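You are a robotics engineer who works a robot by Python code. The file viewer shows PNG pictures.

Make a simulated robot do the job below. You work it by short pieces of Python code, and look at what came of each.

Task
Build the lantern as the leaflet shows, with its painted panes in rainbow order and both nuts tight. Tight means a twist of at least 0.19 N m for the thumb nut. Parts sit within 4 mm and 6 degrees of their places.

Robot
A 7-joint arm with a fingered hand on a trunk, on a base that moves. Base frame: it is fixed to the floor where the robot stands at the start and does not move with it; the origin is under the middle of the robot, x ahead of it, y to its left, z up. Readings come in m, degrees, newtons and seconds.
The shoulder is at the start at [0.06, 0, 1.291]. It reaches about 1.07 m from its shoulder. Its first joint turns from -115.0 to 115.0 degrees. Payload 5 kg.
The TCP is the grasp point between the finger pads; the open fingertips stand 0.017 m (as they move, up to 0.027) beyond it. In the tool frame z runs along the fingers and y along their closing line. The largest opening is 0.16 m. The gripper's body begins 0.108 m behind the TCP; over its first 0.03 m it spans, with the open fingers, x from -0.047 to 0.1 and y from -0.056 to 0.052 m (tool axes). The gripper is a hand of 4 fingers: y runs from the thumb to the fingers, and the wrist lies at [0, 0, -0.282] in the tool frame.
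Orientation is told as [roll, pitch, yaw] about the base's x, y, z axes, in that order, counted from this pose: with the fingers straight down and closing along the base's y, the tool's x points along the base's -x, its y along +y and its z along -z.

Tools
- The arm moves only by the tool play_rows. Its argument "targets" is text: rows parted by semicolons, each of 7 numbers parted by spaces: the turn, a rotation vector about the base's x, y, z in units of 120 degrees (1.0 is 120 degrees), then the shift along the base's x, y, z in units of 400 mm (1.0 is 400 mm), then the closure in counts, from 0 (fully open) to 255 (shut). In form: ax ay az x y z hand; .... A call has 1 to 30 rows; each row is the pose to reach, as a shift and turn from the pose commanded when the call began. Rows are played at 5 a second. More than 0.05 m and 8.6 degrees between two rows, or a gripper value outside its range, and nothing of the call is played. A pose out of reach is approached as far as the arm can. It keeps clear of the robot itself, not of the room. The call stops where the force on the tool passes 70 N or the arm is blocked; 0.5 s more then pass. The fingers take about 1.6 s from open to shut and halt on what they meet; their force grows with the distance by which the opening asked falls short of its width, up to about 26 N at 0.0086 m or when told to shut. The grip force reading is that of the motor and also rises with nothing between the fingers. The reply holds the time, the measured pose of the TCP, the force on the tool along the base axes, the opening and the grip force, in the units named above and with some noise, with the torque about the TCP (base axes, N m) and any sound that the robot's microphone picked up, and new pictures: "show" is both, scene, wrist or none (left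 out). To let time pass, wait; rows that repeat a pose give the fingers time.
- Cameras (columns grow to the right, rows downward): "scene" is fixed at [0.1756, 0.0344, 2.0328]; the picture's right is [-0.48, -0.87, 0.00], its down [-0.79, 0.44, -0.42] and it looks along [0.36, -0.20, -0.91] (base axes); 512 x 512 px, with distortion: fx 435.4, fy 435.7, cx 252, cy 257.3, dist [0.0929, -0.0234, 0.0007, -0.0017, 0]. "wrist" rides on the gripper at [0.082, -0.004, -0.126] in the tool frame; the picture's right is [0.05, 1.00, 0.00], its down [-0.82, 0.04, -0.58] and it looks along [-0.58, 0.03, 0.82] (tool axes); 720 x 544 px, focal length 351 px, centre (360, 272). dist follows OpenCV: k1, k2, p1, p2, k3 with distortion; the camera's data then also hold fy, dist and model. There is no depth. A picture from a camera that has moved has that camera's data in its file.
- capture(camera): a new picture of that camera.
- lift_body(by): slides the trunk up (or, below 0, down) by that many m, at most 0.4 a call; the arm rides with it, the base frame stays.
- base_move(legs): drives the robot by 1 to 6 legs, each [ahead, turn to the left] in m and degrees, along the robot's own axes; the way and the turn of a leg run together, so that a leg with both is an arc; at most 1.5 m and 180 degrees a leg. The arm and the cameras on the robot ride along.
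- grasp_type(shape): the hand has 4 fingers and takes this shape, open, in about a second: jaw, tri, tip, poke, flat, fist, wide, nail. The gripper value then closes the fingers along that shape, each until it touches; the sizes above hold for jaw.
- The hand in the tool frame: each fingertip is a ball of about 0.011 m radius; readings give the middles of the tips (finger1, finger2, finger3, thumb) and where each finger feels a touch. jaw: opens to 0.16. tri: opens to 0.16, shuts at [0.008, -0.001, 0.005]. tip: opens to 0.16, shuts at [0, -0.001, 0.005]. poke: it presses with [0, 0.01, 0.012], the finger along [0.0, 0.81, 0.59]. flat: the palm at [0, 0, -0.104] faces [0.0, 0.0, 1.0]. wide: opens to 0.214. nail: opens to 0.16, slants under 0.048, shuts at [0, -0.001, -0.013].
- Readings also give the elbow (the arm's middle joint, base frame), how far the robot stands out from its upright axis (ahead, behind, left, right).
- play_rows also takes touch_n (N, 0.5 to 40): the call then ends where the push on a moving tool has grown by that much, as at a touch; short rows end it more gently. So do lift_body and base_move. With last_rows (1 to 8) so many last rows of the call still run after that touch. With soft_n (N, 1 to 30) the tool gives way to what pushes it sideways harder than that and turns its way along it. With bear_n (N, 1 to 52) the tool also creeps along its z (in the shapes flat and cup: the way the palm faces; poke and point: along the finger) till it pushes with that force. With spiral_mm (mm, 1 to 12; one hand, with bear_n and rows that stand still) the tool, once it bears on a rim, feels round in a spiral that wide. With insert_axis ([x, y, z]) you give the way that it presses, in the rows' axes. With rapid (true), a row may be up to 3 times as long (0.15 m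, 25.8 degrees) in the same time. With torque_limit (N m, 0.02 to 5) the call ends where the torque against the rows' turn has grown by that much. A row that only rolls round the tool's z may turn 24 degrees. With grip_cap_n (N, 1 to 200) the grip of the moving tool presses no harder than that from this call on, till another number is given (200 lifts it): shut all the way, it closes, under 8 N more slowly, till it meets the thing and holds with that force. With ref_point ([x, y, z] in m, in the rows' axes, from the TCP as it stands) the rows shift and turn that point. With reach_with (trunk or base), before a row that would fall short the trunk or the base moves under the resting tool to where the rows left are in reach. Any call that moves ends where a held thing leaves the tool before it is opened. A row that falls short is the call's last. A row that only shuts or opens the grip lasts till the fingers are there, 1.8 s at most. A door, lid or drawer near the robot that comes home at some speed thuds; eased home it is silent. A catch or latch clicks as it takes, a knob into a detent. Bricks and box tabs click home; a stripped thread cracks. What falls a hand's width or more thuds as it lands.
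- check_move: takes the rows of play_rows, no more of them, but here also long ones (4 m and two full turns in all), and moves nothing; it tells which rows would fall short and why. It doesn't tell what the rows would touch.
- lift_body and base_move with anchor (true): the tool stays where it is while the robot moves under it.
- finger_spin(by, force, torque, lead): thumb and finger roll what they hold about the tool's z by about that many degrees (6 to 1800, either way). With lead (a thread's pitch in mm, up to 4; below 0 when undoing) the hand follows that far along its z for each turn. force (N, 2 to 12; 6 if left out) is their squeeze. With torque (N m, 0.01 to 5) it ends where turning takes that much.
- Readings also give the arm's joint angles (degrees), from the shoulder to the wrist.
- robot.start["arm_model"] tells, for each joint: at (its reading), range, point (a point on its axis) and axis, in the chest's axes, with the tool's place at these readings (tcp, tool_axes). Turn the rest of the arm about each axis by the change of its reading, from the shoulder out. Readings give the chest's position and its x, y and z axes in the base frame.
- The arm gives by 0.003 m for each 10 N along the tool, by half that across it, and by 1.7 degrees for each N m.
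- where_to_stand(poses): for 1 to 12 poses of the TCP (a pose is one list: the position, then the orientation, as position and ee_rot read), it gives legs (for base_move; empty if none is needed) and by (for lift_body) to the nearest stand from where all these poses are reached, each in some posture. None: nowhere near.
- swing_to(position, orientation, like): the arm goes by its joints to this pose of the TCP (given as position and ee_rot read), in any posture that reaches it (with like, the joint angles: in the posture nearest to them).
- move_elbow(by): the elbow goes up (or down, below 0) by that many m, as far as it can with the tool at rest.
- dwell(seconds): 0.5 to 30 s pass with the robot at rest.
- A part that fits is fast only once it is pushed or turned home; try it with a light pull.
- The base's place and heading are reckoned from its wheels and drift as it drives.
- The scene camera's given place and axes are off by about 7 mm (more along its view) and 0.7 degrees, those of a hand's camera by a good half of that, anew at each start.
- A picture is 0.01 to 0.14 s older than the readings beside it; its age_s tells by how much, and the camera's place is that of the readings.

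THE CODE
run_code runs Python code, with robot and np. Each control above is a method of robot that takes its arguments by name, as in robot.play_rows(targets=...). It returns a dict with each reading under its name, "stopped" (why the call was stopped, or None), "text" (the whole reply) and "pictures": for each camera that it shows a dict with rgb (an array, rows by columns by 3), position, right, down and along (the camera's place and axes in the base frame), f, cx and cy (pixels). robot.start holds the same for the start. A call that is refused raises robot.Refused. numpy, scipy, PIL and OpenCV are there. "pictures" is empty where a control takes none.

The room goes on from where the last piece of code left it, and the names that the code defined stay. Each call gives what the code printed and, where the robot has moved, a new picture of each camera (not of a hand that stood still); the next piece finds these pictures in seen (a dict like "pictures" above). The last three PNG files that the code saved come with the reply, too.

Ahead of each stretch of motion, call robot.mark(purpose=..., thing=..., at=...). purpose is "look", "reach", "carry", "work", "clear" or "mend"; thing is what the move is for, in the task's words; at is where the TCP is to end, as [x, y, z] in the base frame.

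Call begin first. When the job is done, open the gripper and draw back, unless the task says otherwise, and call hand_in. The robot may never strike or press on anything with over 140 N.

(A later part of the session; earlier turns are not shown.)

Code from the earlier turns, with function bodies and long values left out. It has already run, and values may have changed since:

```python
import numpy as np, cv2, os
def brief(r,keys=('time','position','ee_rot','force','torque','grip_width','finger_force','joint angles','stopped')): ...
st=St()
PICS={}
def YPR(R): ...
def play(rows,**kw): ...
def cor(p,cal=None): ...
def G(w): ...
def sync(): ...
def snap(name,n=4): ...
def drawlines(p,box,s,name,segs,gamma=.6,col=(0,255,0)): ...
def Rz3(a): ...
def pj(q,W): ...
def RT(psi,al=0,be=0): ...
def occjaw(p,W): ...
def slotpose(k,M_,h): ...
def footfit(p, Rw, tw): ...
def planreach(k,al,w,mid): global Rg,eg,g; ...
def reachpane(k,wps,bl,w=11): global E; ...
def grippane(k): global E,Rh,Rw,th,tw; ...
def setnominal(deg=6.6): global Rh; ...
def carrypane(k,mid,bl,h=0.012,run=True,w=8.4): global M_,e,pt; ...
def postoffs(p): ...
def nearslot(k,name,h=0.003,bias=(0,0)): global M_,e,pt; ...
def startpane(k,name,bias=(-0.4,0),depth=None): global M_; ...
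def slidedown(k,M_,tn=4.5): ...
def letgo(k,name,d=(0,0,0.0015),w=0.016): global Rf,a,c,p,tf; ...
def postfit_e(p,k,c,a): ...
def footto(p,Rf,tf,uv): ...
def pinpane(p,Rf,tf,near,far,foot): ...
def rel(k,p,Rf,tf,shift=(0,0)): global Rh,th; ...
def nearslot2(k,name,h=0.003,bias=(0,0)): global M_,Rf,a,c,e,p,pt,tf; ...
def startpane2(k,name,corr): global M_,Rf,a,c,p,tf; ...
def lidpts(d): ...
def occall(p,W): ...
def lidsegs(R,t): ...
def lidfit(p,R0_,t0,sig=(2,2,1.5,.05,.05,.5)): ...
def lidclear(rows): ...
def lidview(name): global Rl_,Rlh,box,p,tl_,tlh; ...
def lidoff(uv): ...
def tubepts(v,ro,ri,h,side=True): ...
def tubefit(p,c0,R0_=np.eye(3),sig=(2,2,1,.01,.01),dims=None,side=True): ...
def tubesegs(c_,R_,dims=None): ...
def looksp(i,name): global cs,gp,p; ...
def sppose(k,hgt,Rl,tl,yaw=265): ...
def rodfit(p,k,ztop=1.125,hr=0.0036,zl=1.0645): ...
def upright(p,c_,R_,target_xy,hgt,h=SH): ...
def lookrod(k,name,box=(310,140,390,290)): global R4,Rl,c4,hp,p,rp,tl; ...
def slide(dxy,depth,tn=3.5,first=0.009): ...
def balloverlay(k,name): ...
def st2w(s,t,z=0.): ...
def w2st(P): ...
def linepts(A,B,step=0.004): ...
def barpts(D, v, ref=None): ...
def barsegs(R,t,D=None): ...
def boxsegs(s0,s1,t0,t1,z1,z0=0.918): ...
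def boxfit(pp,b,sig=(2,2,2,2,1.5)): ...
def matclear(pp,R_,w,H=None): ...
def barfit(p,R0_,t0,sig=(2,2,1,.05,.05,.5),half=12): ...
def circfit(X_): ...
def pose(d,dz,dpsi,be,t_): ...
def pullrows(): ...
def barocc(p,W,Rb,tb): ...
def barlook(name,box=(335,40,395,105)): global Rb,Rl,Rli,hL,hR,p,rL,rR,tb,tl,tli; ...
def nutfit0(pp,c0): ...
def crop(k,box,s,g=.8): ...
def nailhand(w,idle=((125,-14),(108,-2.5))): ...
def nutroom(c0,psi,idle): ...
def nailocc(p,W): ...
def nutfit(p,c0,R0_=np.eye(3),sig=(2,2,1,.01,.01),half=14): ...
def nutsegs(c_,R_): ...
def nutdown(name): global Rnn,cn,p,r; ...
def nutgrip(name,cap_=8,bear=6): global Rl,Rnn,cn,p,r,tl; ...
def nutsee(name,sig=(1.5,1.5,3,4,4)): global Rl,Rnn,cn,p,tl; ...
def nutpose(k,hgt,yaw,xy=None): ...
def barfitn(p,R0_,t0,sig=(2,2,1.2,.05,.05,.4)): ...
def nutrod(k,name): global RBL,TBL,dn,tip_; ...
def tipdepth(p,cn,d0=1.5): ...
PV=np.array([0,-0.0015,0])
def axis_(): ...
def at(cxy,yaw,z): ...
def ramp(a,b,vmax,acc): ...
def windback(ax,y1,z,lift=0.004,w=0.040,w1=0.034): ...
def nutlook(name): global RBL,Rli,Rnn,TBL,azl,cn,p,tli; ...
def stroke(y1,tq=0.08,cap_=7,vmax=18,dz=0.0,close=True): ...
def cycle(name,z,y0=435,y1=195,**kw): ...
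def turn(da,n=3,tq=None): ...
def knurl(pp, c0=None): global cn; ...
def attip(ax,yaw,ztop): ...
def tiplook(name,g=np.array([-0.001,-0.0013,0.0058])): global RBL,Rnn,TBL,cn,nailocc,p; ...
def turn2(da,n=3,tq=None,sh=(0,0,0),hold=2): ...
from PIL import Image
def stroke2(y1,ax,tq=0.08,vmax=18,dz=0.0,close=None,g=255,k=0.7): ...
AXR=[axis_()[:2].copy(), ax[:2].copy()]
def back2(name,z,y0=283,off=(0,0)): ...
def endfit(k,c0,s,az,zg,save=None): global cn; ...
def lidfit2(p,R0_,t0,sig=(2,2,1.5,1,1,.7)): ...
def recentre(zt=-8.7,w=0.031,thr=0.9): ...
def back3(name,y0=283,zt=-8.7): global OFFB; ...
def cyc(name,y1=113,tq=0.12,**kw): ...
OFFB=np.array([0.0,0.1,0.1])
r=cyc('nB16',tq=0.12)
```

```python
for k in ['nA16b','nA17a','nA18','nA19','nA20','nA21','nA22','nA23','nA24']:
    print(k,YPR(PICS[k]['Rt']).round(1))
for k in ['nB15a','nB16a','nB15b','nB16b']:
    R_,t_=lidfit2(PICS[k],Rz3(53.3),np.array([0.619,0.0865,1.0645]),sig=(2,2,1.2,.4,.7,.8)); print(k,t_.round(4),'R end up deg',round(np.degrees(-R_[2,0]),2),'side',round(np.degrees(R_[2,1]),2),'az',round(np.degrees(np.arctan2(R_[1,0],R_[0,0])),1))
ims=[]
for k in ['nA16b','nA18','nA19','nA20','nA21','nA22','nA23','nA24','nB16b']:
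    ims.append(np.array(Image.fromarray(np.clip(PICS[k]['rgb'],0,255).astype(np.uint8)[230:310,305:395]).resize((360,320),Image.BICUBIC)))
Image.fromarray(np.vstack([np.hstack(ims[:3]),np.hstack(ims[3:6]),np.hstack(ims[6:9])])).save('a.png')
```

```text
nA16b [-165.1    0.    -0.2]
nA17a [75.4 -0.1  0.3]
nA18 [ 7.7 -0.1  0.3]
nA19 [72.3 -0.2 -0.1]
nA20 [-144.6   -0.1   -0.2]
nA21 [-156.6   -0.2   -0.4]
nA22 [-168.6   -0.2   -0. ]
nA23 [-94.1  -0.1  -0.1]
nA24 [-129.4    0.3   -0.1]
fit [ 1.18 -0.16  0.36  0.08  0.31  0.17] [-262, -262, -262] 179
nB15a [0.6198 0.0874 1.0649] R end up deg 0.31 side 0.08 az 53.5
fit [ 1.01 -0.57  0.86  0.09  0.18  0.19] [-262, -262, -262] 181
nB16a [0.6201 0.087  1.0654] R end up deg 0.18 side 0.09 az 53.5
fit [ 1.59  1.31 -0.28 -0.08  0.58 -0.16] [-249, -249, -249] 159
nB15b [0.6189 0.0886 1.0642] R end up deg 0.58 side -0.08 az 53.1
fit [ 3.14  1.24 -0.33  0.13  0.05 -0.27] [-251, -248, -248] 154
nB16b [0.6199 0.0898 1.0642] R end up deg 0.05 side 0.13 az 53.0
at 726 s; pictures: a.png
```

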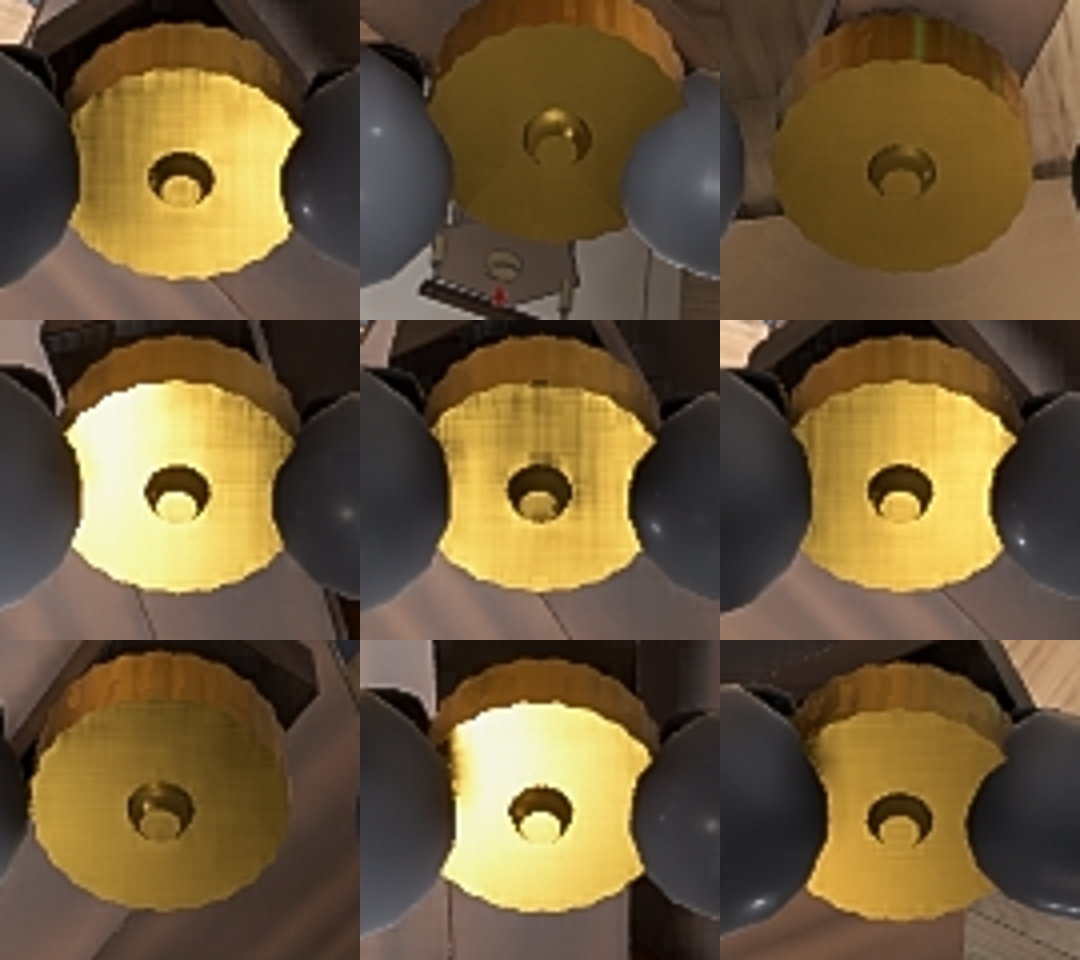

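```python
a=np.mean(AXR[-6:],axis=0); ztop=1.1322; print(a)
gp,R_=attip(a,258,ztop); print(gp)
robot.mark(purpose='reach',thing='thumb nut',at=list(gp))
r=play([(st.p,st.R,G(0.034))])
ys=ramp(st.yaw,258,22,8); n=len(ys); z0=st.p[2]; rows=[(*at(a,st.yaw+1.5,z0+0.003),G(0.038))]
for i,y_ in enumerate(ys):
    f=(i+1)/n; rows.append((*at(a,y_,z0+0.003+(1.155-z0-0.003)*min(1,f*1.3)),G(0.038+0.09*max(0,f-0.35))))
r=play(rows,rapid=True); st.yaw=258; sync(); brief(r); print(r.get('touch'))
r=robot.grasp_type(shape='tip'); st.last=r; st.g=0; sync(); brief(r)
p=snap('nB17',5); keep=nailocc; nailocc=occjaw
try: cn,Rnn=nutfit(p,np.r_[a,ztop],sig=(2.5,2.5,1,.01,.01),half=18)
finally: nailocc=keep
print(cn,'in tool',p['Rt'].T@(cn-p['tcp'])*1e3); drawlines(p,(270,160,440,300),5,'a.png',nutsegs(cn,Rnn),col=(255,0,255))
```

```text
[0.5657 0.0161]
[0.5669 0.0158 1.138 ]
{'time': 730.0, 'position': [0.5658, 0.013, 1.1544], 'ee_rot': [-0.1, 0.4, -101.5], 'force': [-0.2, 0.1, -0.3], 'torque': [0.01, -0.01, -0.03], 'grip_width': 0.0939, 'finger_force': 0.0, 'joint angles': [-4.6, 16.5, 31.3, 115.7, -26.2, 58.9, 24.0], 'stopped': None}
None
{'time': 730.9, 'position': [0.5658, 0.0129, 1.1543], 'ee_rot': [0.0, 0.3, -101.8], 'force': [-0.7, -0.6, -0.2], 'torque': [0.03, -0.03, 0.02], 'grip_width': 0.1601, 'finger_force': 0.0, 'joint angles': [-4.7, 16.5, 31.2, 115.7, -26.2, 58.9, 24.2], 'stopped': None}
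fit [-0.01 -2.19 -0.1   0.    0.  ] [-257, -257, -257] 132
[0.5657 0.0139 1.1321] in tool [ 1.2607 -2.1995 22.768 ]
at 731 s; pictures: scene, wrist, a.png
```

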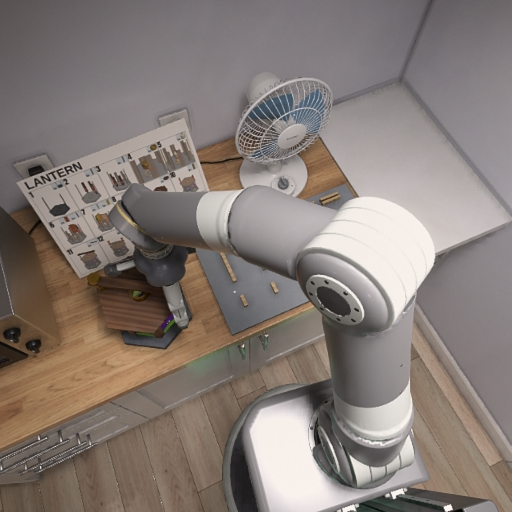

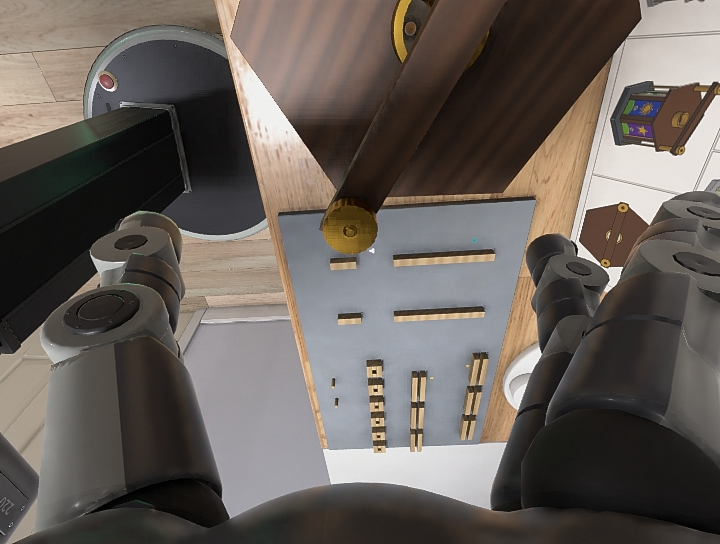

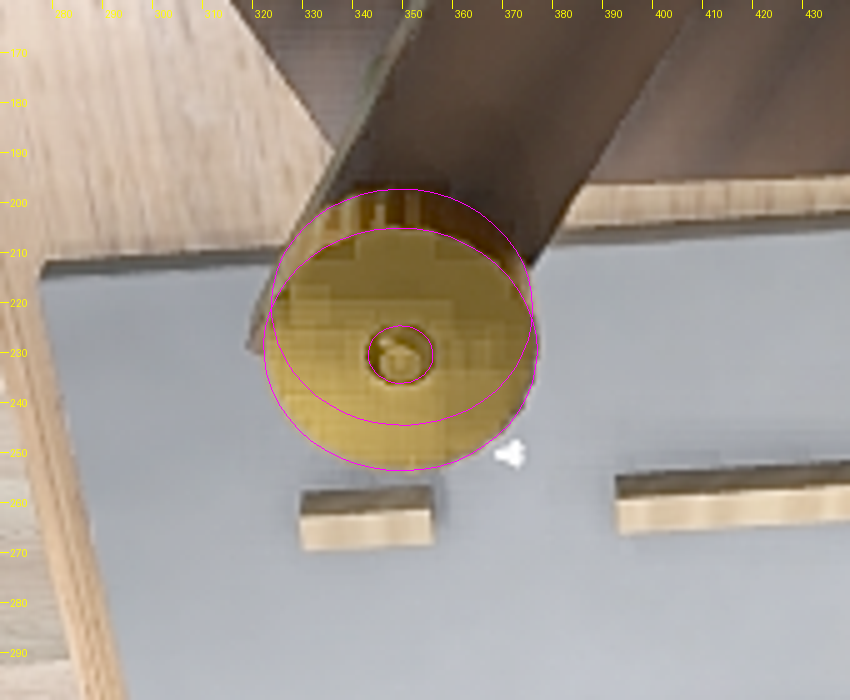

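```python
R_=RT(257,-1,0); tgt=cn-R_@np.array([-0.0010,-0.0013,0.0060]); p0=st.p.copy(); print((tgt-p0)*1e3)
rows=[]
for f,w in zip((0.05,0.12,0.25,0.45,0.68,0.88,1.0),(0.14,0.12,0.10,0.08,0.06,0.045,0.034)):
    rows.append((p0+(tgt-p0)*np.array([min(1,f*2),min(1,f*2),f]),R_,G(w)))
r=play(rows); st.yaw=257; sync(); brief(r); print(r.get('touch'))
p=snap('nB18',5); keep=nailocc; nailocc=occjaw
try: cn,Rnn=nutfit(p,cn,sig=(2.5,2.5,1,.01,.01),half=18)
finally: nailocc=keep
print(cn,'in tool',p['Rt'].T@(cn-p['tcp'])*1e3); drawlines(p,(270,180,440,320),5,'a.png',nutsegs(cn,Rnn),col=(255,0,255))
```

```text
[ -0.4809   2.5068 -16.7393]
{'time': 732.8, 'position': [0.5655, 0.017, 1.14], 'ee_rot': [0.8, 0.2, -102.7], 'force': [0.3, 0.1, 0.1], 'torque': [-0.01, 0.01, 0.0], 'grip_width': 0.0582, 'finger_force': 0.1, 'joint angles': [-6.1, 17.4, 30.5, 117.0, -27.2, 55.7, 28.3], 'stopped': None}
None
fit [-0.08  0.46  0.25 -0.    0.  ] [-269, -269, -269] 133
[0.5656 0.0144 1.1324] in tool [-0.7356 -0.9632  7.3619]
at 733 s; pictures: scene, wrist, a.png
```

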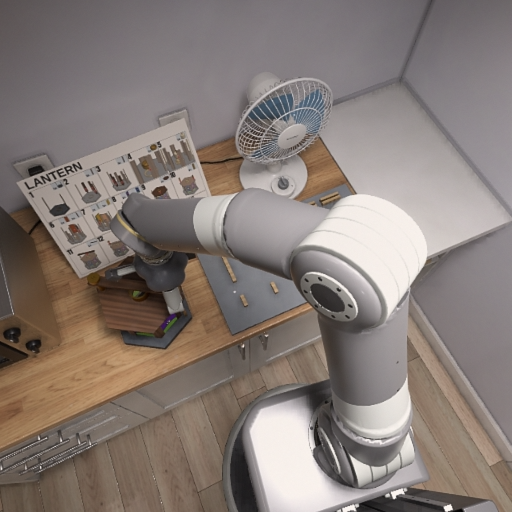

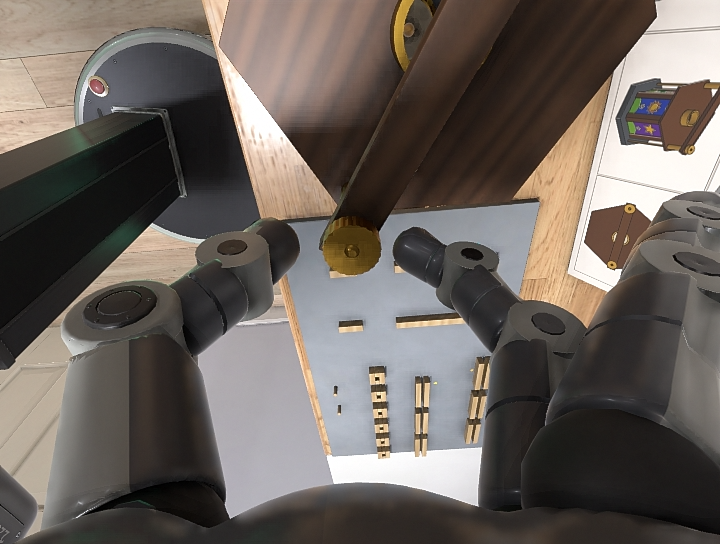

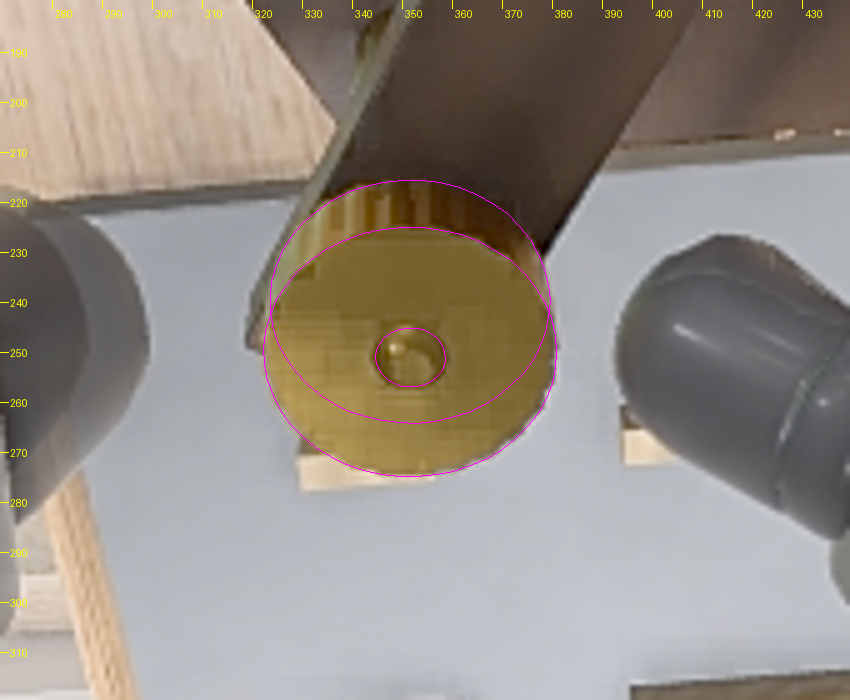

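```python
robot.mark(purpose='work',thing='thumb nut',at=list(st.p))
tgt=st.p+st.R@np.array([0.2,0.2,1.3])*1e-3
r=play([(tgt,st.R.copy(),G(0.034)),(tgt,st.R.copy(),255),(tgt,st.R.copy(),255)],grip_cap_n=26); sync(); print(r['time'],r['force'],r['torque'],r['finger_force'],r.get('touch'),r['fingertips'])
def tl2(name):
    global p,cn,Rnn,nailocc
    p=snap(name,5); keep=nailocc; nailocc=occjaw
    try: cn,Rnn=nutfit(p,cn,sig=(2,2,1,.01,.01),half=18)
    finally: nailocc=keep
    t_=p['Rt'].T@(cn-p['tcp'])*1e3; print(cn,'in tool',t_.round(1)); drawlines(p,(270,180,440,320),5,'a.png',nutsegs(cn,Rnn),col=(255,0,255)); return t_
t_=tl2('nB19')
if np.hypot(*r['force'][:2])<4.5 and abs(t_[0]+1.25)<2:
    r=turn2(18,3,0.4,sh=(np.clip(t_[0]+1.25,-1,1)*.7,0,0),hold=0); t_=tl2('nB20')
```

```text
735.4 [1.9, -1.9, 0.9] [-0.01, -0.09, 0.0] 25.9 [None, [-0.001, 0.0098, 0.0068], None, [-0.0006, -0.014, 0.0029]] [[0.0299, 0.1037, 0.0016], [-0.0001, 0.0169, 0.0057], [-0.0306, 0.1027, 0.0024], [0.0, -0.0245, 0.0038]]
fit [ 0.37  0.85 -0.09 -0.    0.  ] [-206, -206, -206] 102
[0.566  0.0152 1.1323] in tool [-0.7 -2.2  4.9]
yaw 239.1 t 736.4 F [2.4, -2.6, -0.6] None T [-0.06, -0.03, 0.12] 26.2 [None, [0.0005, 0.0104, 0.0071], None, [0.0007, -0.0139, 0.0035]] [[0.0299, 0.1024, 0.0018], [-0.0001, 0.0169, 0.0057], [-0.0306, 0.1027, 0.0024], [-0.0002, -0.023, 0.0031]] None None
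fit [-0.37  0.42  0.93  0.   -0.  ] [-188, -188, -188] 99
[0.5656 0.0156 1.1332] in tool [-0.7 -2.1  4.7]
at 736 s; pictures: scene, wrist, a.png
```

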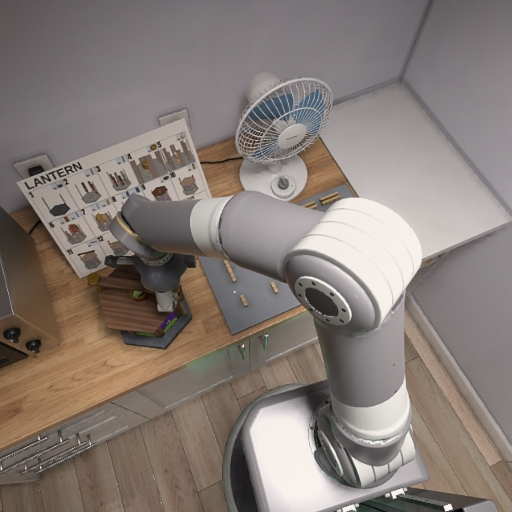

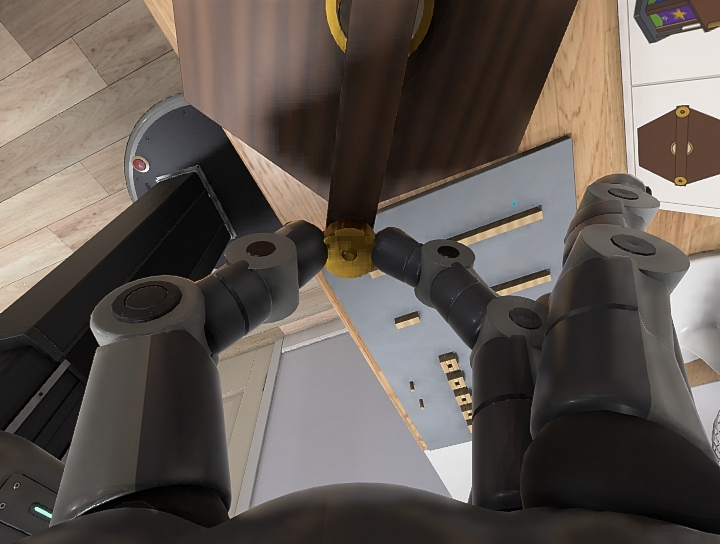

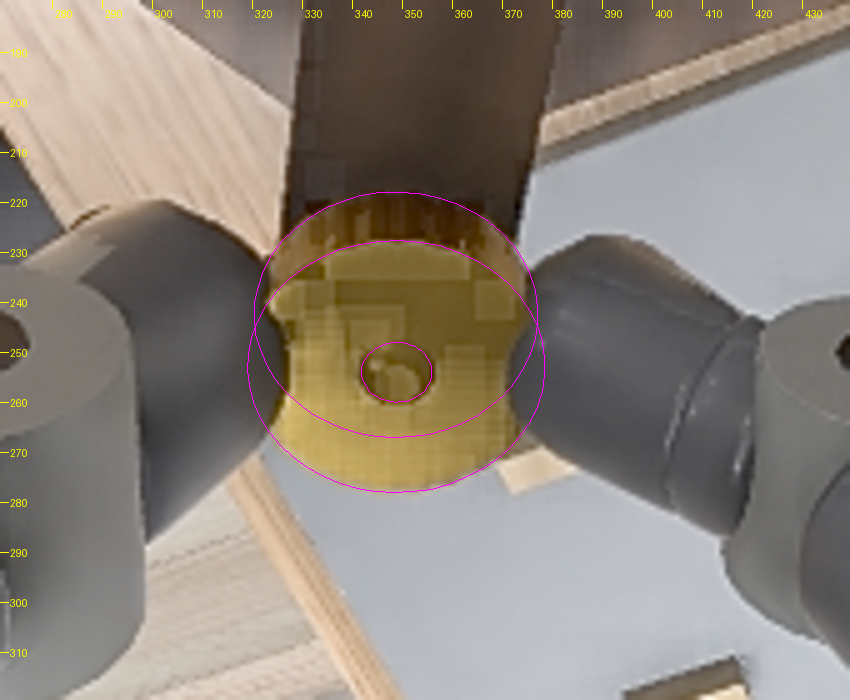

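```python
r=turn2(18,3,0.3,sh=(0,0.5,0),hold=0); t_=tl2('nB21')
```

```text
yaw 220.9 t 737.3 F [0.9, -3.4, 0.6] None T [-0.06, -0.03, 0.13] 25.7 [None, [0.0, 0.0103, 0.0058], None, [0.0001, -0.0138, 0.0029]] [[0.0299, 0.1024, 0.0018], [-0.0001, 0.0169, 0.0057], [-0.0306, 0.1027, 0.0024], [0.0, -0.0239, 0.0031]] None None
fit [-0.83  0.78 -0.14  0.    0.  ] [-230, -230, -230] 102
[0.5648 0.0164 1.1331] in tool [-0.7 -2.2  4.8]
at 737 s; pictures: scene, wrist, a.png
```

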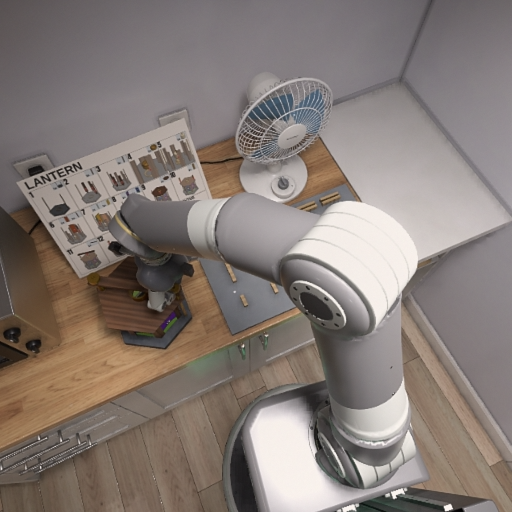

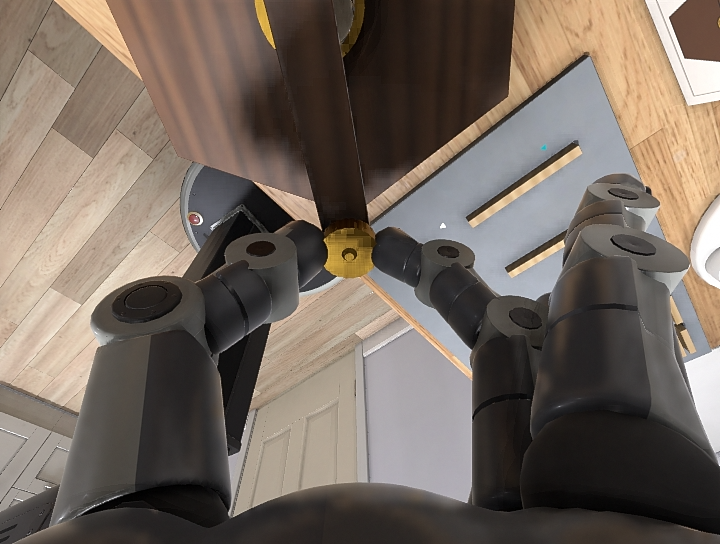

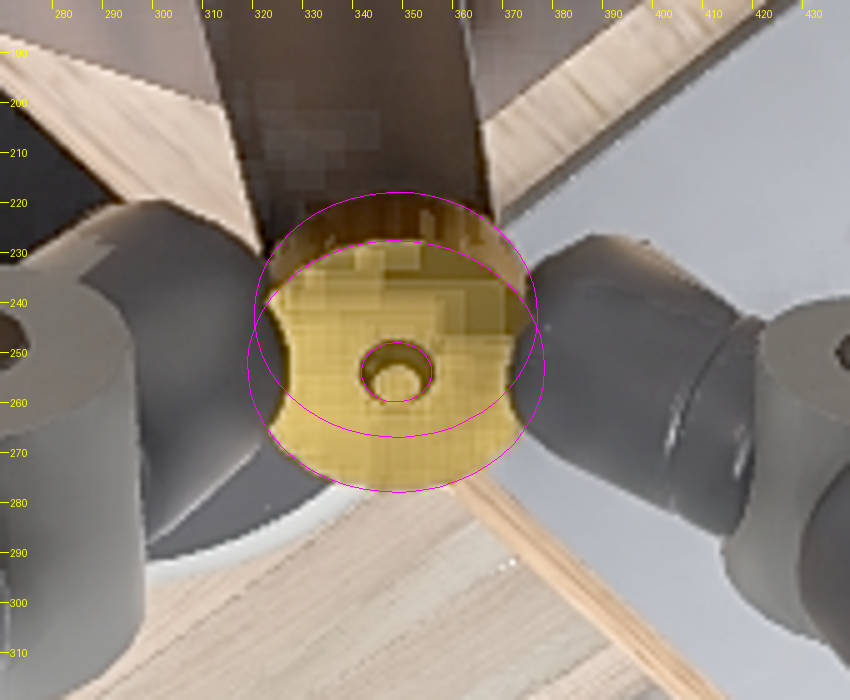

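```python
r=turn2(13,2,0.3,sh=(0.3,0.5,-0.5),hold=0); t_=tl2('nB22')
```

```text
yaw 207.9 t 738.0 F [-0.8, -3.9, -0.5] None T [-0.08, 0.0, 0.11] 25.9 [None, [0.0005, 0.0102, 0.0062], None, [0.0, -0.0137, 0.0024]] [[0.0299, 0.1024, 0.0018], [-0.0001, 0.0169, 0.0057], [-0.0306, 0.1027, 0.0024], [0.0, -0.0239, 0.0031]] None None
fit [-0.09 -0.45  0.37 -0.   -0.  ] [-237, -237, -237] 100
[0.5647 0.016  1.1334] in tool [-0.4 -2.1  4. ]
at 738 s; pictures: scene, wrist, a.png
```

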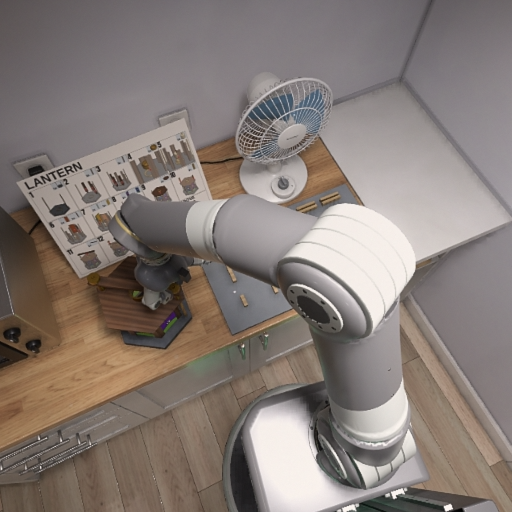

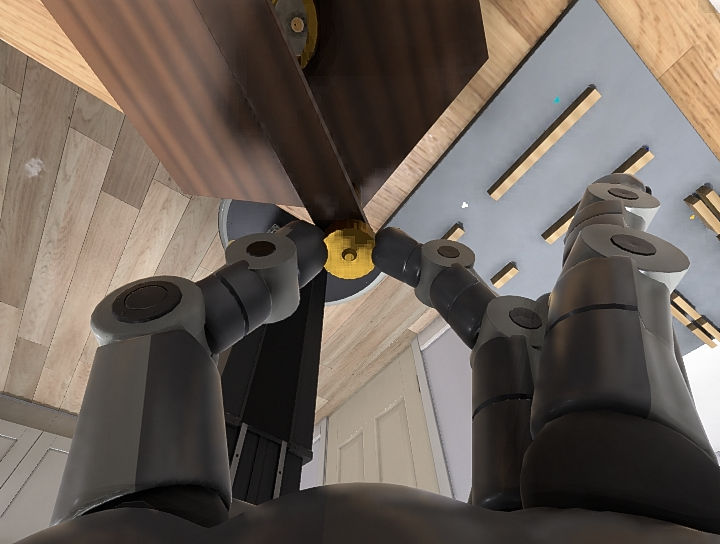

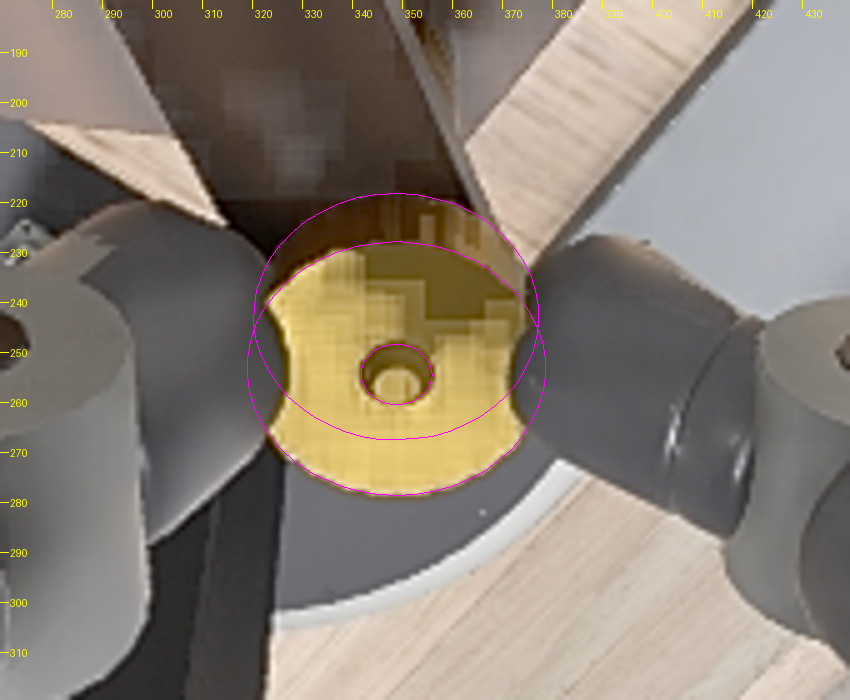

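```python
def proud(k,g):
    global nailocc
    pp=PICS[k]; keep=nailocc; nailocc=occjaw if g[2]>0 else nailocc
    try: c,_=nutfit(pp,pp['tcp']+pp['Rt']@np.array(g)*1e-3,sig=(1,1,1,.01,.01),half=12)
    finally: nailocc=keep
    q=cor(pp); uv=pj(q,c); g_=np.asarray(pp['rgb'],float).sum(2)
    from scipy.ndimage import map_coordinates
    hs=np.arange(-8,8,0.05); d=(pj(q,c+[0,0,.001])-uv); s=np.linalg.norm(d); d/=s; n=np.array([d[1],-d[0]])
    pr=np.mean([map_coordinates(g_,((uv+o*n)[None]+hs[:,None]*d)[:,::-1].T,order=1) for o in(-1,0,1)],axis=0); gr=np.gradient(pr,hs)
    from scipy.ndimage import gaussian_filter1d
    gr=gaussian_filter1d(gr,10); i0=np.argmin(gr[:100]); i1=i0+np.argmax(gr[i0:230])
    print(k,'near bore edge',hs[i0].round(2),'flat edge',hs[i1].round(2),'gap px',(hs[i1]-hs[i0]).round(2),'gap mm-equivalent',((hs[i1]-hs[i0])/s).round(2))
for k,g in (('nA26',(-1.9,-2.1,6.5)),('nA28',(-3.3,-1.6,6.5)),('nA29',(-1.4,-1.3,6)),('nA31',(-.9,-1.4,6.2)),('nA20',(-1.2,-1.5,-9)),('nA22',(-1.2,-1.5,-9)),('nA16b',(-1.2,-1.5,-9)),('nB14b',(-.5,-2.4,-8.7)),('nB15b',(-.8,-1.7,-7.4)),('nB16b',(-1.6,-1.7,-9.8)),('nB21',(-.7,-2.2,4.8)),('nB22',(-.4,-2.1,4.5))):
    import io,contextlib
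    b=io.StringIO()
    with contextlib.redirect_stdout(b): proud(k,g)
    print(b.getvalue().splitlines()[-1])
```

```text
nA26 near bore edge -6.55 flat edge -0.6 gap px 5.95 gap mm-equivalent 4.93
nA28 near bore edge -6.1 flat edge -0.2 gap px 5.9 gap mm-equivalent 4.88
nA29 near bore edge -6.55 flat edge -0.6 gap px 5.95 gap mm-equivalent 4.92
nA31 near bore edge -6.05 flat edge -0.35 gap px 5.7 gap mm-equivalent 4.73
nA20 near bore edge -6.75 flat edge -0.05 gap px 6.7 gap mm-equivalent 4.7
nA22 near bore edge -6.7 flat edge 0.15 gap px 6.85 gap mm-equivalent 4.81
nA16b near bore edge -6.9 flat edge -1.0 gap px 5.9 gap mm-equivalent 4.1
nB14b near bore edge -6.85 flat edge -2.55 gap px 4.3 gap mm-equivalent 3.03
nB15b near bore edge -6.35 flat edge -1.35 gap px 5.0 gap mm-equivalent 3.57
nB16b near bore edge -6.85 flat edge -1.0 gap px 5.85 gap mm-equivalent 4.04
nB21 near bore edge -6.25 flat edge -1.2 gap px 5.05 gap mm-equivalent 4.14
nB22 near bore edge -7.0 flat edge -1.1 gap px 5.9 gap mm-equivalent 4.82
at 738 s; pictures: none, as the robot has not moved
```

```python
def tipback(y0,zt,name,w=0.035):
    a=np.r_[cn[:2]+(p['Rt']@[0.00125,0,0])[:2]]; AXR.append(a); a=np.mean(AXR[-3:],axis=0); ztop=ZB
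    r=play([(st.p,st.R,G(w))]); ys=ramp(st.yaw,y0,18,7); rows=[]; z0=st.p[2]; n=len(ys)
    for i,y_ in enumerate(ys):
        R_=RT(y_,-1,0); pp=np.r_[a,ztop]-R_@np.array([0,-0.0013,zt*1e-3]); pp[2]=z0+(pp[2]-z0)*min(1,(i+1)/2); rows.append((pp,R_,G(w)))
    r=play(rows,rapid=True); st.yaw=y0; sync(); print('back',r['time'],r['force'],r['torque'],r.get('touch'),r['stopped']); return tl2(name)
ZB=1.1325
t_=tipback(283,8.8,'nB23')
```

```text
back 741.9 [-0.2, 0.5, 0.5] [0.0, 0.0, -0.02] None None
fit [ 1.15 -1.61 -0.94  0.    0.  ] [-278, -278, -278] 133
[0.5658 0.0144 1.1325] in tool [-2.7 -3.2  8.3]
at 742 s; pictures: scene, wrist, a.png
```

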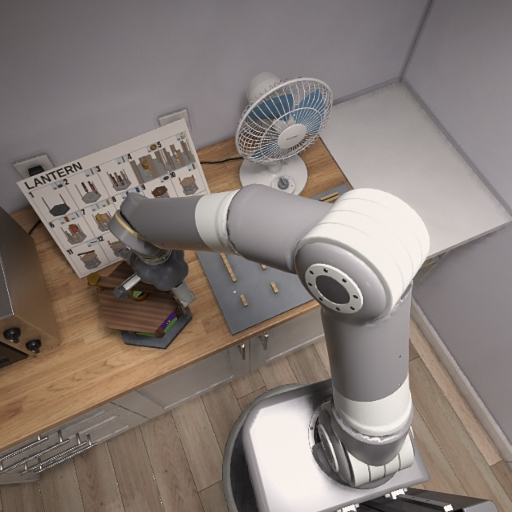

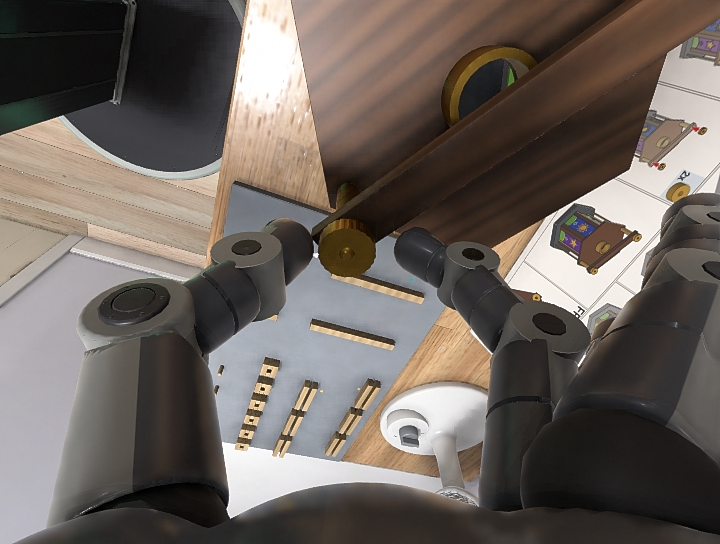

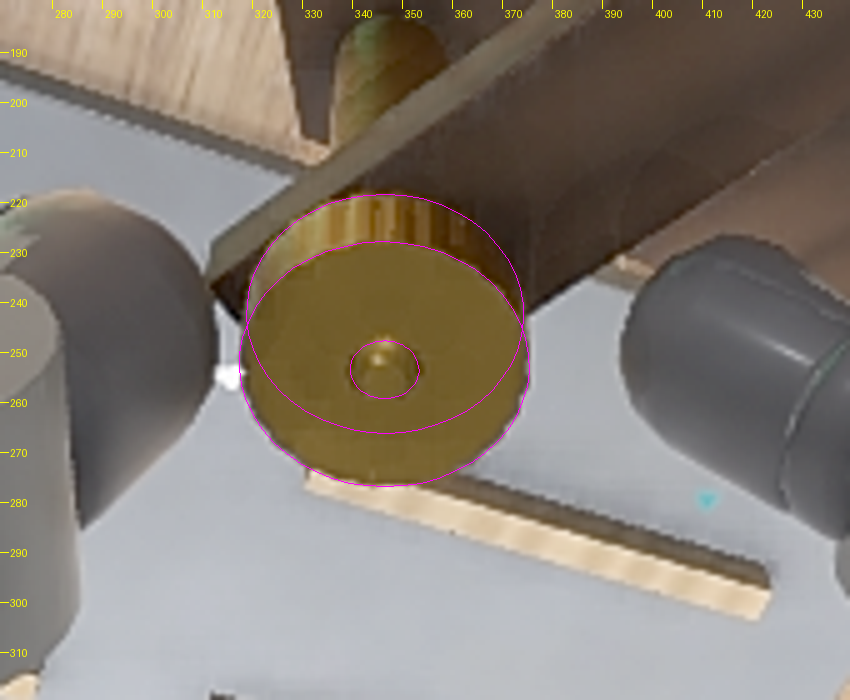

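```python
def tipclose(t_,zt,cap_,name):
    d=t_-np.array([-1.1,-1.5,zt]); tgt=st.p+st.R@d*1e-3
    r=play([(tgt,st.R.copy(),G(0.032)),(tgt,st.R.copy(),255),(tgt,st.R.copy(),255)],grip_cap_n=cap_); sync(); print('closed',r['time'],r['force'],r['torque'],r['finger_force'],r.get('touch'),r['fingertips']); return r,tl2(name)
r,t_=tipclose(t_,8.6,18,'nB24')
ok=np.hypot(*r['force'][:2])<4 and abs(t_[0]+1.25)<1.8 and 7.3<t_[2]<9.8
print(ok)
if ok:
    AXR.append(axis_()[:2].copy()); r=stroke2(114,np.mean(AXR[-4:],axis=0),vmax=12,dz=-0.0002,tq=0.23); t_=tl2('nB25')
```

```text
closed 743.2 [0.1, 0.0, -0.3] [-0.01, 0.0, 0.06] 17.9 [None, [-0.0006, 0.0125, 0.0062], None, [0.0012, -0.014, 0.0065]] [[0.0298, 0.1149, -0.0058], [0.0003, 0.0195, 0.0059], [-0.0296, 0.116, -0.0068], [-0.0005, -0.0232, 0.0042]]
fit [-0.17  0.25  0.49 -0.    0.  ] [-203, -203, -203] 108
[0.5656 0.0146 1.133 ] in tool [-0.3 -1.5  9.4]
True
turned 168.5 t 747.8 F [-2.9, -8.1, 16.4] T [-0.14, 0.06, 0.21] 18.0 [None, [-0.0003, 0.0105, 0.0138], None, [-0.0032, -0.015, 0.0136]] [[0.0302, 0.0942, 0.0047], [0.0008, 0.0121, 0.0035], [-0.0298, 0.1001, 0.0031], [-0.0003, -0.0153, 0.0008]] [-26.7, 14.9, 6.6, 116.4, -17.5, 56.9, 161.7] None None
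fit [-0.11  2.74 -0.21 -0.   -0.  ] [-161, -161, -161] 85
[0.5655 0.0173 1.1328] in tool [-3.4 -2.8 16.4]
at 748 s; pictures: scene, wrist, a.png
```

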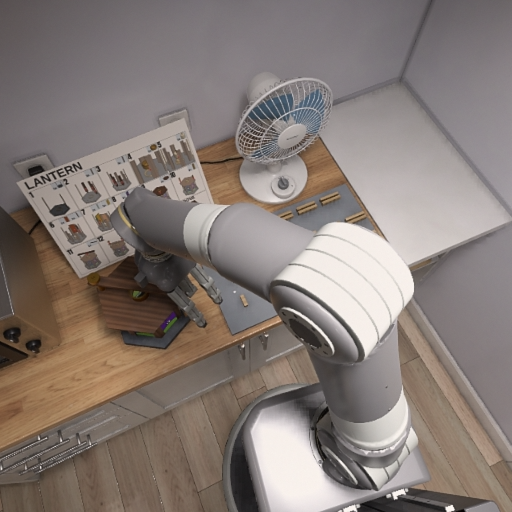

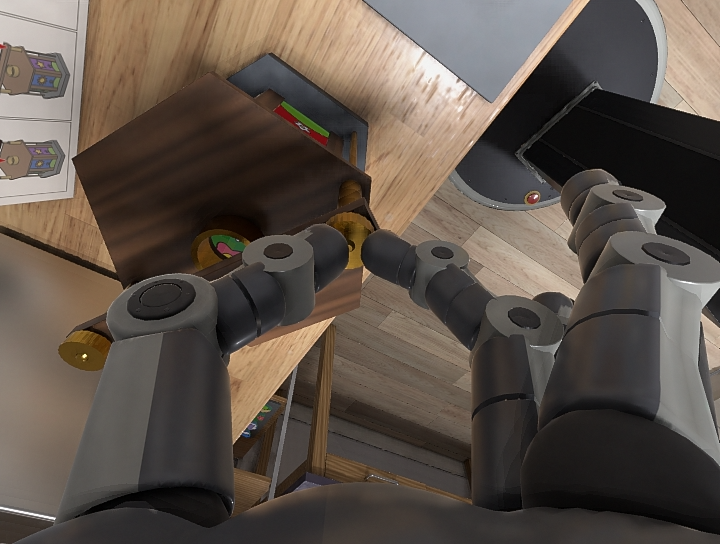

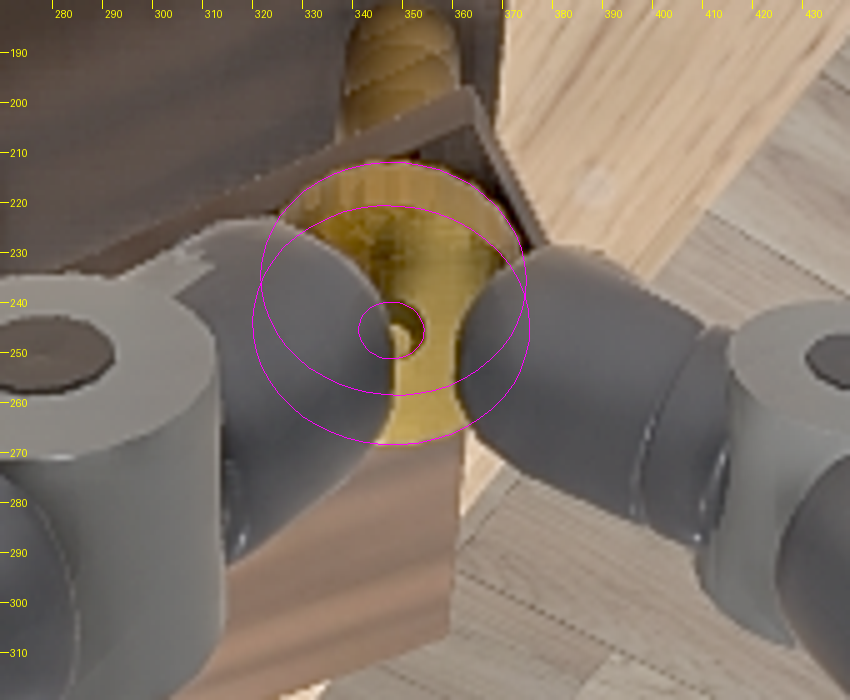

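```python
robot.mark(purpose='mend',thing='thumb nut',at=[0.5669,0.0158,1.138])
r=play([(st.p+[0,0,0.002],st.R.copy(),G(0.036))]*2); sync(); print(r['time'],r['force'],r['torque'],r.get('touch'),st.p)
t_=tl2('nB26'); proud('nB26',t_)
```

```text
748.7 [-0.1, 0.2, -0.8] [0.02, 0.0, -0.01] None [0.5636 0.0164 1.1428]
fit [-1.82 -0.62 -0.17 -0.    0.  ] [-309, -309, -309] 133
[0.5637 0.0167 1.1326] in tool [-0.2 -0.2 10.2]
fit [ 0.15 -0.25  0.31  0.   -0.  ] [-300, -300, -300] 133
nB26 near bore edge -6.1 flat edge -1.05 gap px 5.05 gap mm-equivalent 4.35
at 749 s; pictures: scene, wrist, a.png
```

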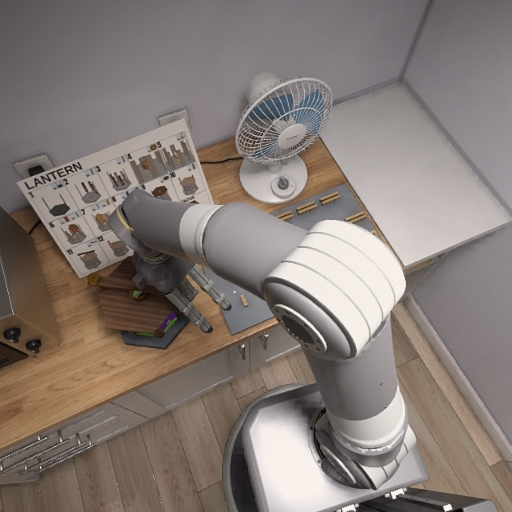

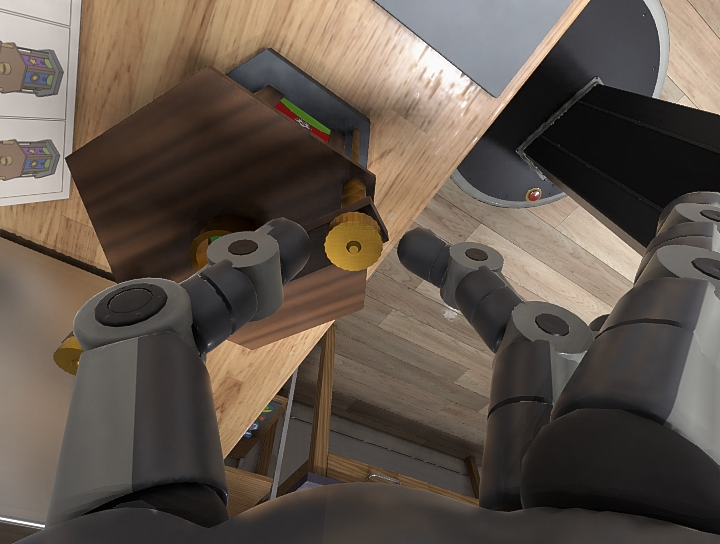

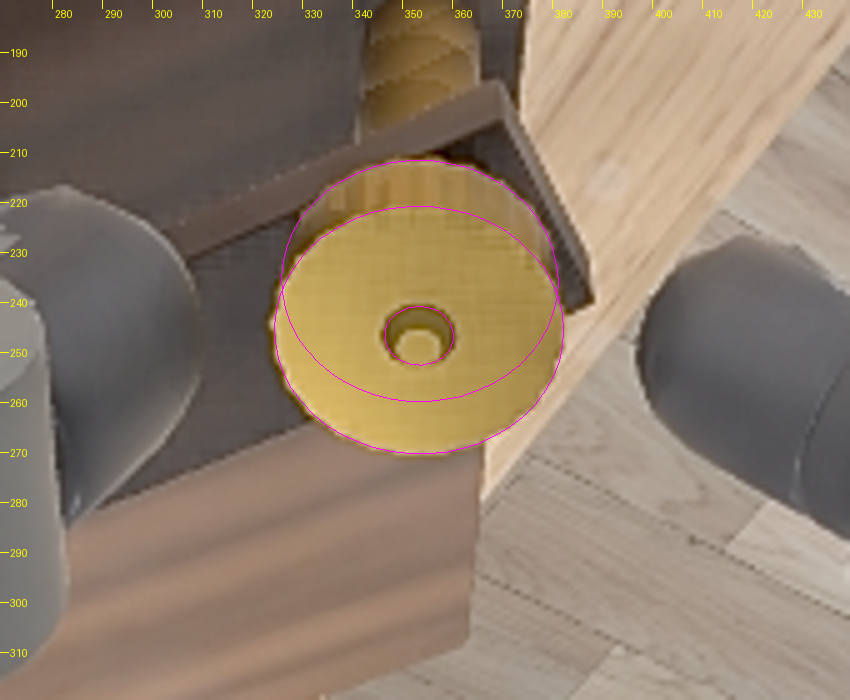

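```python
def tipback2(y0,zt,name,w=0.034,opened=False,off=(0,0,0)):
    AXR.append(axis_()[:2].copy()); a=np.mean(AXR[-4:],axis=0)
    if not opened: r=play([(st.p,st.R,G(w))])
    ys=ramp(st.yaw,y0,20,7); rows=[]; z0=st.p[2]; n=len(ys)
    for i,y_ in enumerate(ys):
        R_=RT(y_,-1,0); pp=np.r_[a,ZB]-R_@np.array([0,-0.0013,zt*1e-3])+np.array(off)*1e-3; pp[2]=z0+(pp[2]-z0)*np.clip((y_-205)/40,0,1); rows.append((pp,R_,G(w)))
    r=play(rows,rapid=True); st.yaw=y0; sync(); print('back',r['time'],r['force'],r['torque'],r.get('touch'),r['stopped']); return tl2(name)
t_=tipback2(262,5.8,'nB27',opened=True)
robot.mark(purpose='work',thing='thumb nut',at=list(st.p))
r,t_=tipclose(t_,5.8,26,'nB28')
```

```text
back 751.2 [0.0, -0.3, 0.2] [0.02, 0.0, 0.01] None None
fit [ 2.15 -2.38 -1.66  0.   -0.  ] [-242, -242, -242] 132
[0.5659 0.0143 1.1309] in tool [-0.2 -1.   7.3]
closed 752.7 [-0.7, 1.2, -0.4] [0.01, 0.01, 0.03] 19.4 [None, [-0.0028, 0.0109, 0.006], None, [-0.0009, -0.0151, 0.0039]] [[0.0301, 0.112, -0.0035], [-0.0004, 0.0194, 0.0057], [-0.03, 0.1162, -0.0077], [-0.0002, -0.0239, 0.0033]]
fit [-1.71  0.12 -0.3   0.    0.  ] [-210, -210, -210] 107
[0.5641 0.0145 1.1306] in tool [-2.6 -1.9  5.2]
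at 753 s; pictures: scene, wrist, a.png
```

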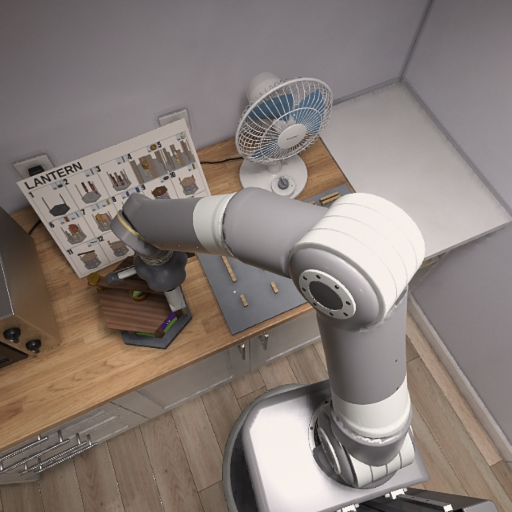

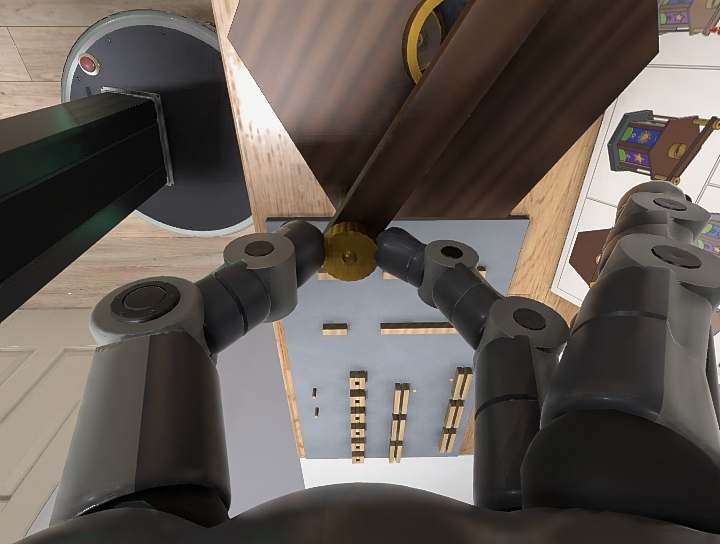

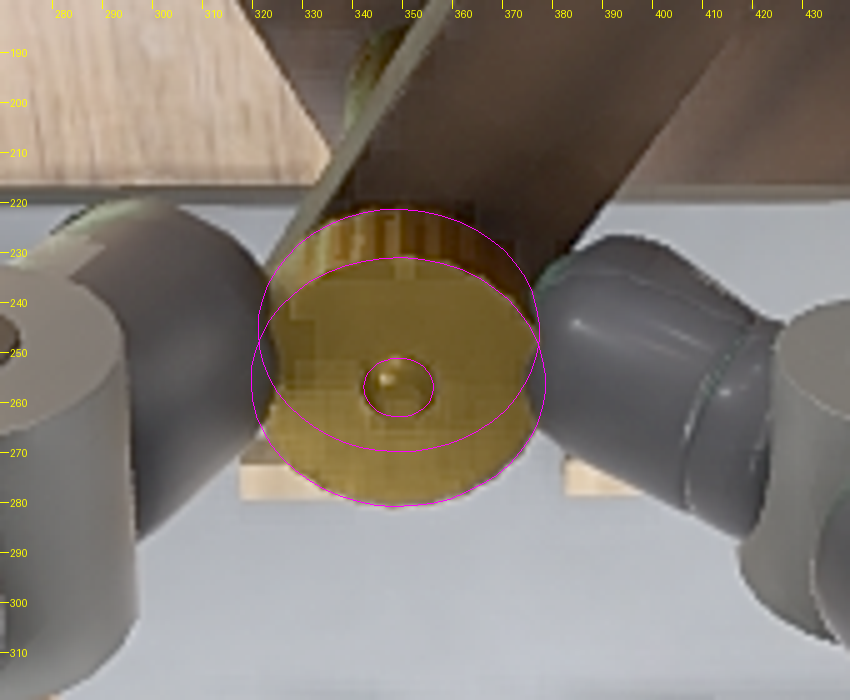

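```python
def short(y1,name,tq=0.25,k=0.6):
    t_=p['Rt'].T@(cn-p['tcp'])*1e3; d=st.R@np.r_[(t_[:2]-[-1.2,-1.6])*k,0]*1e-3
    a0=st.p+st.R@PV; R0_=st.R.copy(); y0=st.yaw; rows=[]
    for y_ in ramp(y0,y1,7,3.5):
        R_=Rz3(y_-y0)@R0_; rows.append((a0+d*min(1,(y0-y_)/15)-R_@PV,R_,255))
    r=play(rows,torque_limit=tq); st.yaw=r['ee_rot'][2]%360; sync()
    print('yaw',round(st.yaw,1),'t',r['time'],'F',r['force'],'T',r['torque'],r['finger_force'],r.get('touch'),r['fingertips'],r.get('sound'),r['stopped']); return r,tl2(name)
r,t_=short(207,'nB29')
```

```text
yaw 226.3 t 754.7 F [0.1, 1.8, -0.4] T [-0.04, -0.06, 0.14] 26.3 [None, [-0.0016, 0.011, 0.0048], None, [0.0008, -0.0145, 0.0032]] [[0.0291, 0.0986, 0.0041], [0.0, 0.0177, 0.005], [-0.0311, 0.095, 0.0043], [-0.0002, -0.0239, 0.0033]] None stopped in row 8: the torque grew by the amount asked; the commanded pose is now the measured one
fit [-0.18  1.    1.39 -0.    0.  ] [-201, -201, -201] 101
[0.564  0.0155 1.132 ] in tool [-2.  -1.7  5.2]
at 755 s; pictures: scene, wrist, a.png
```

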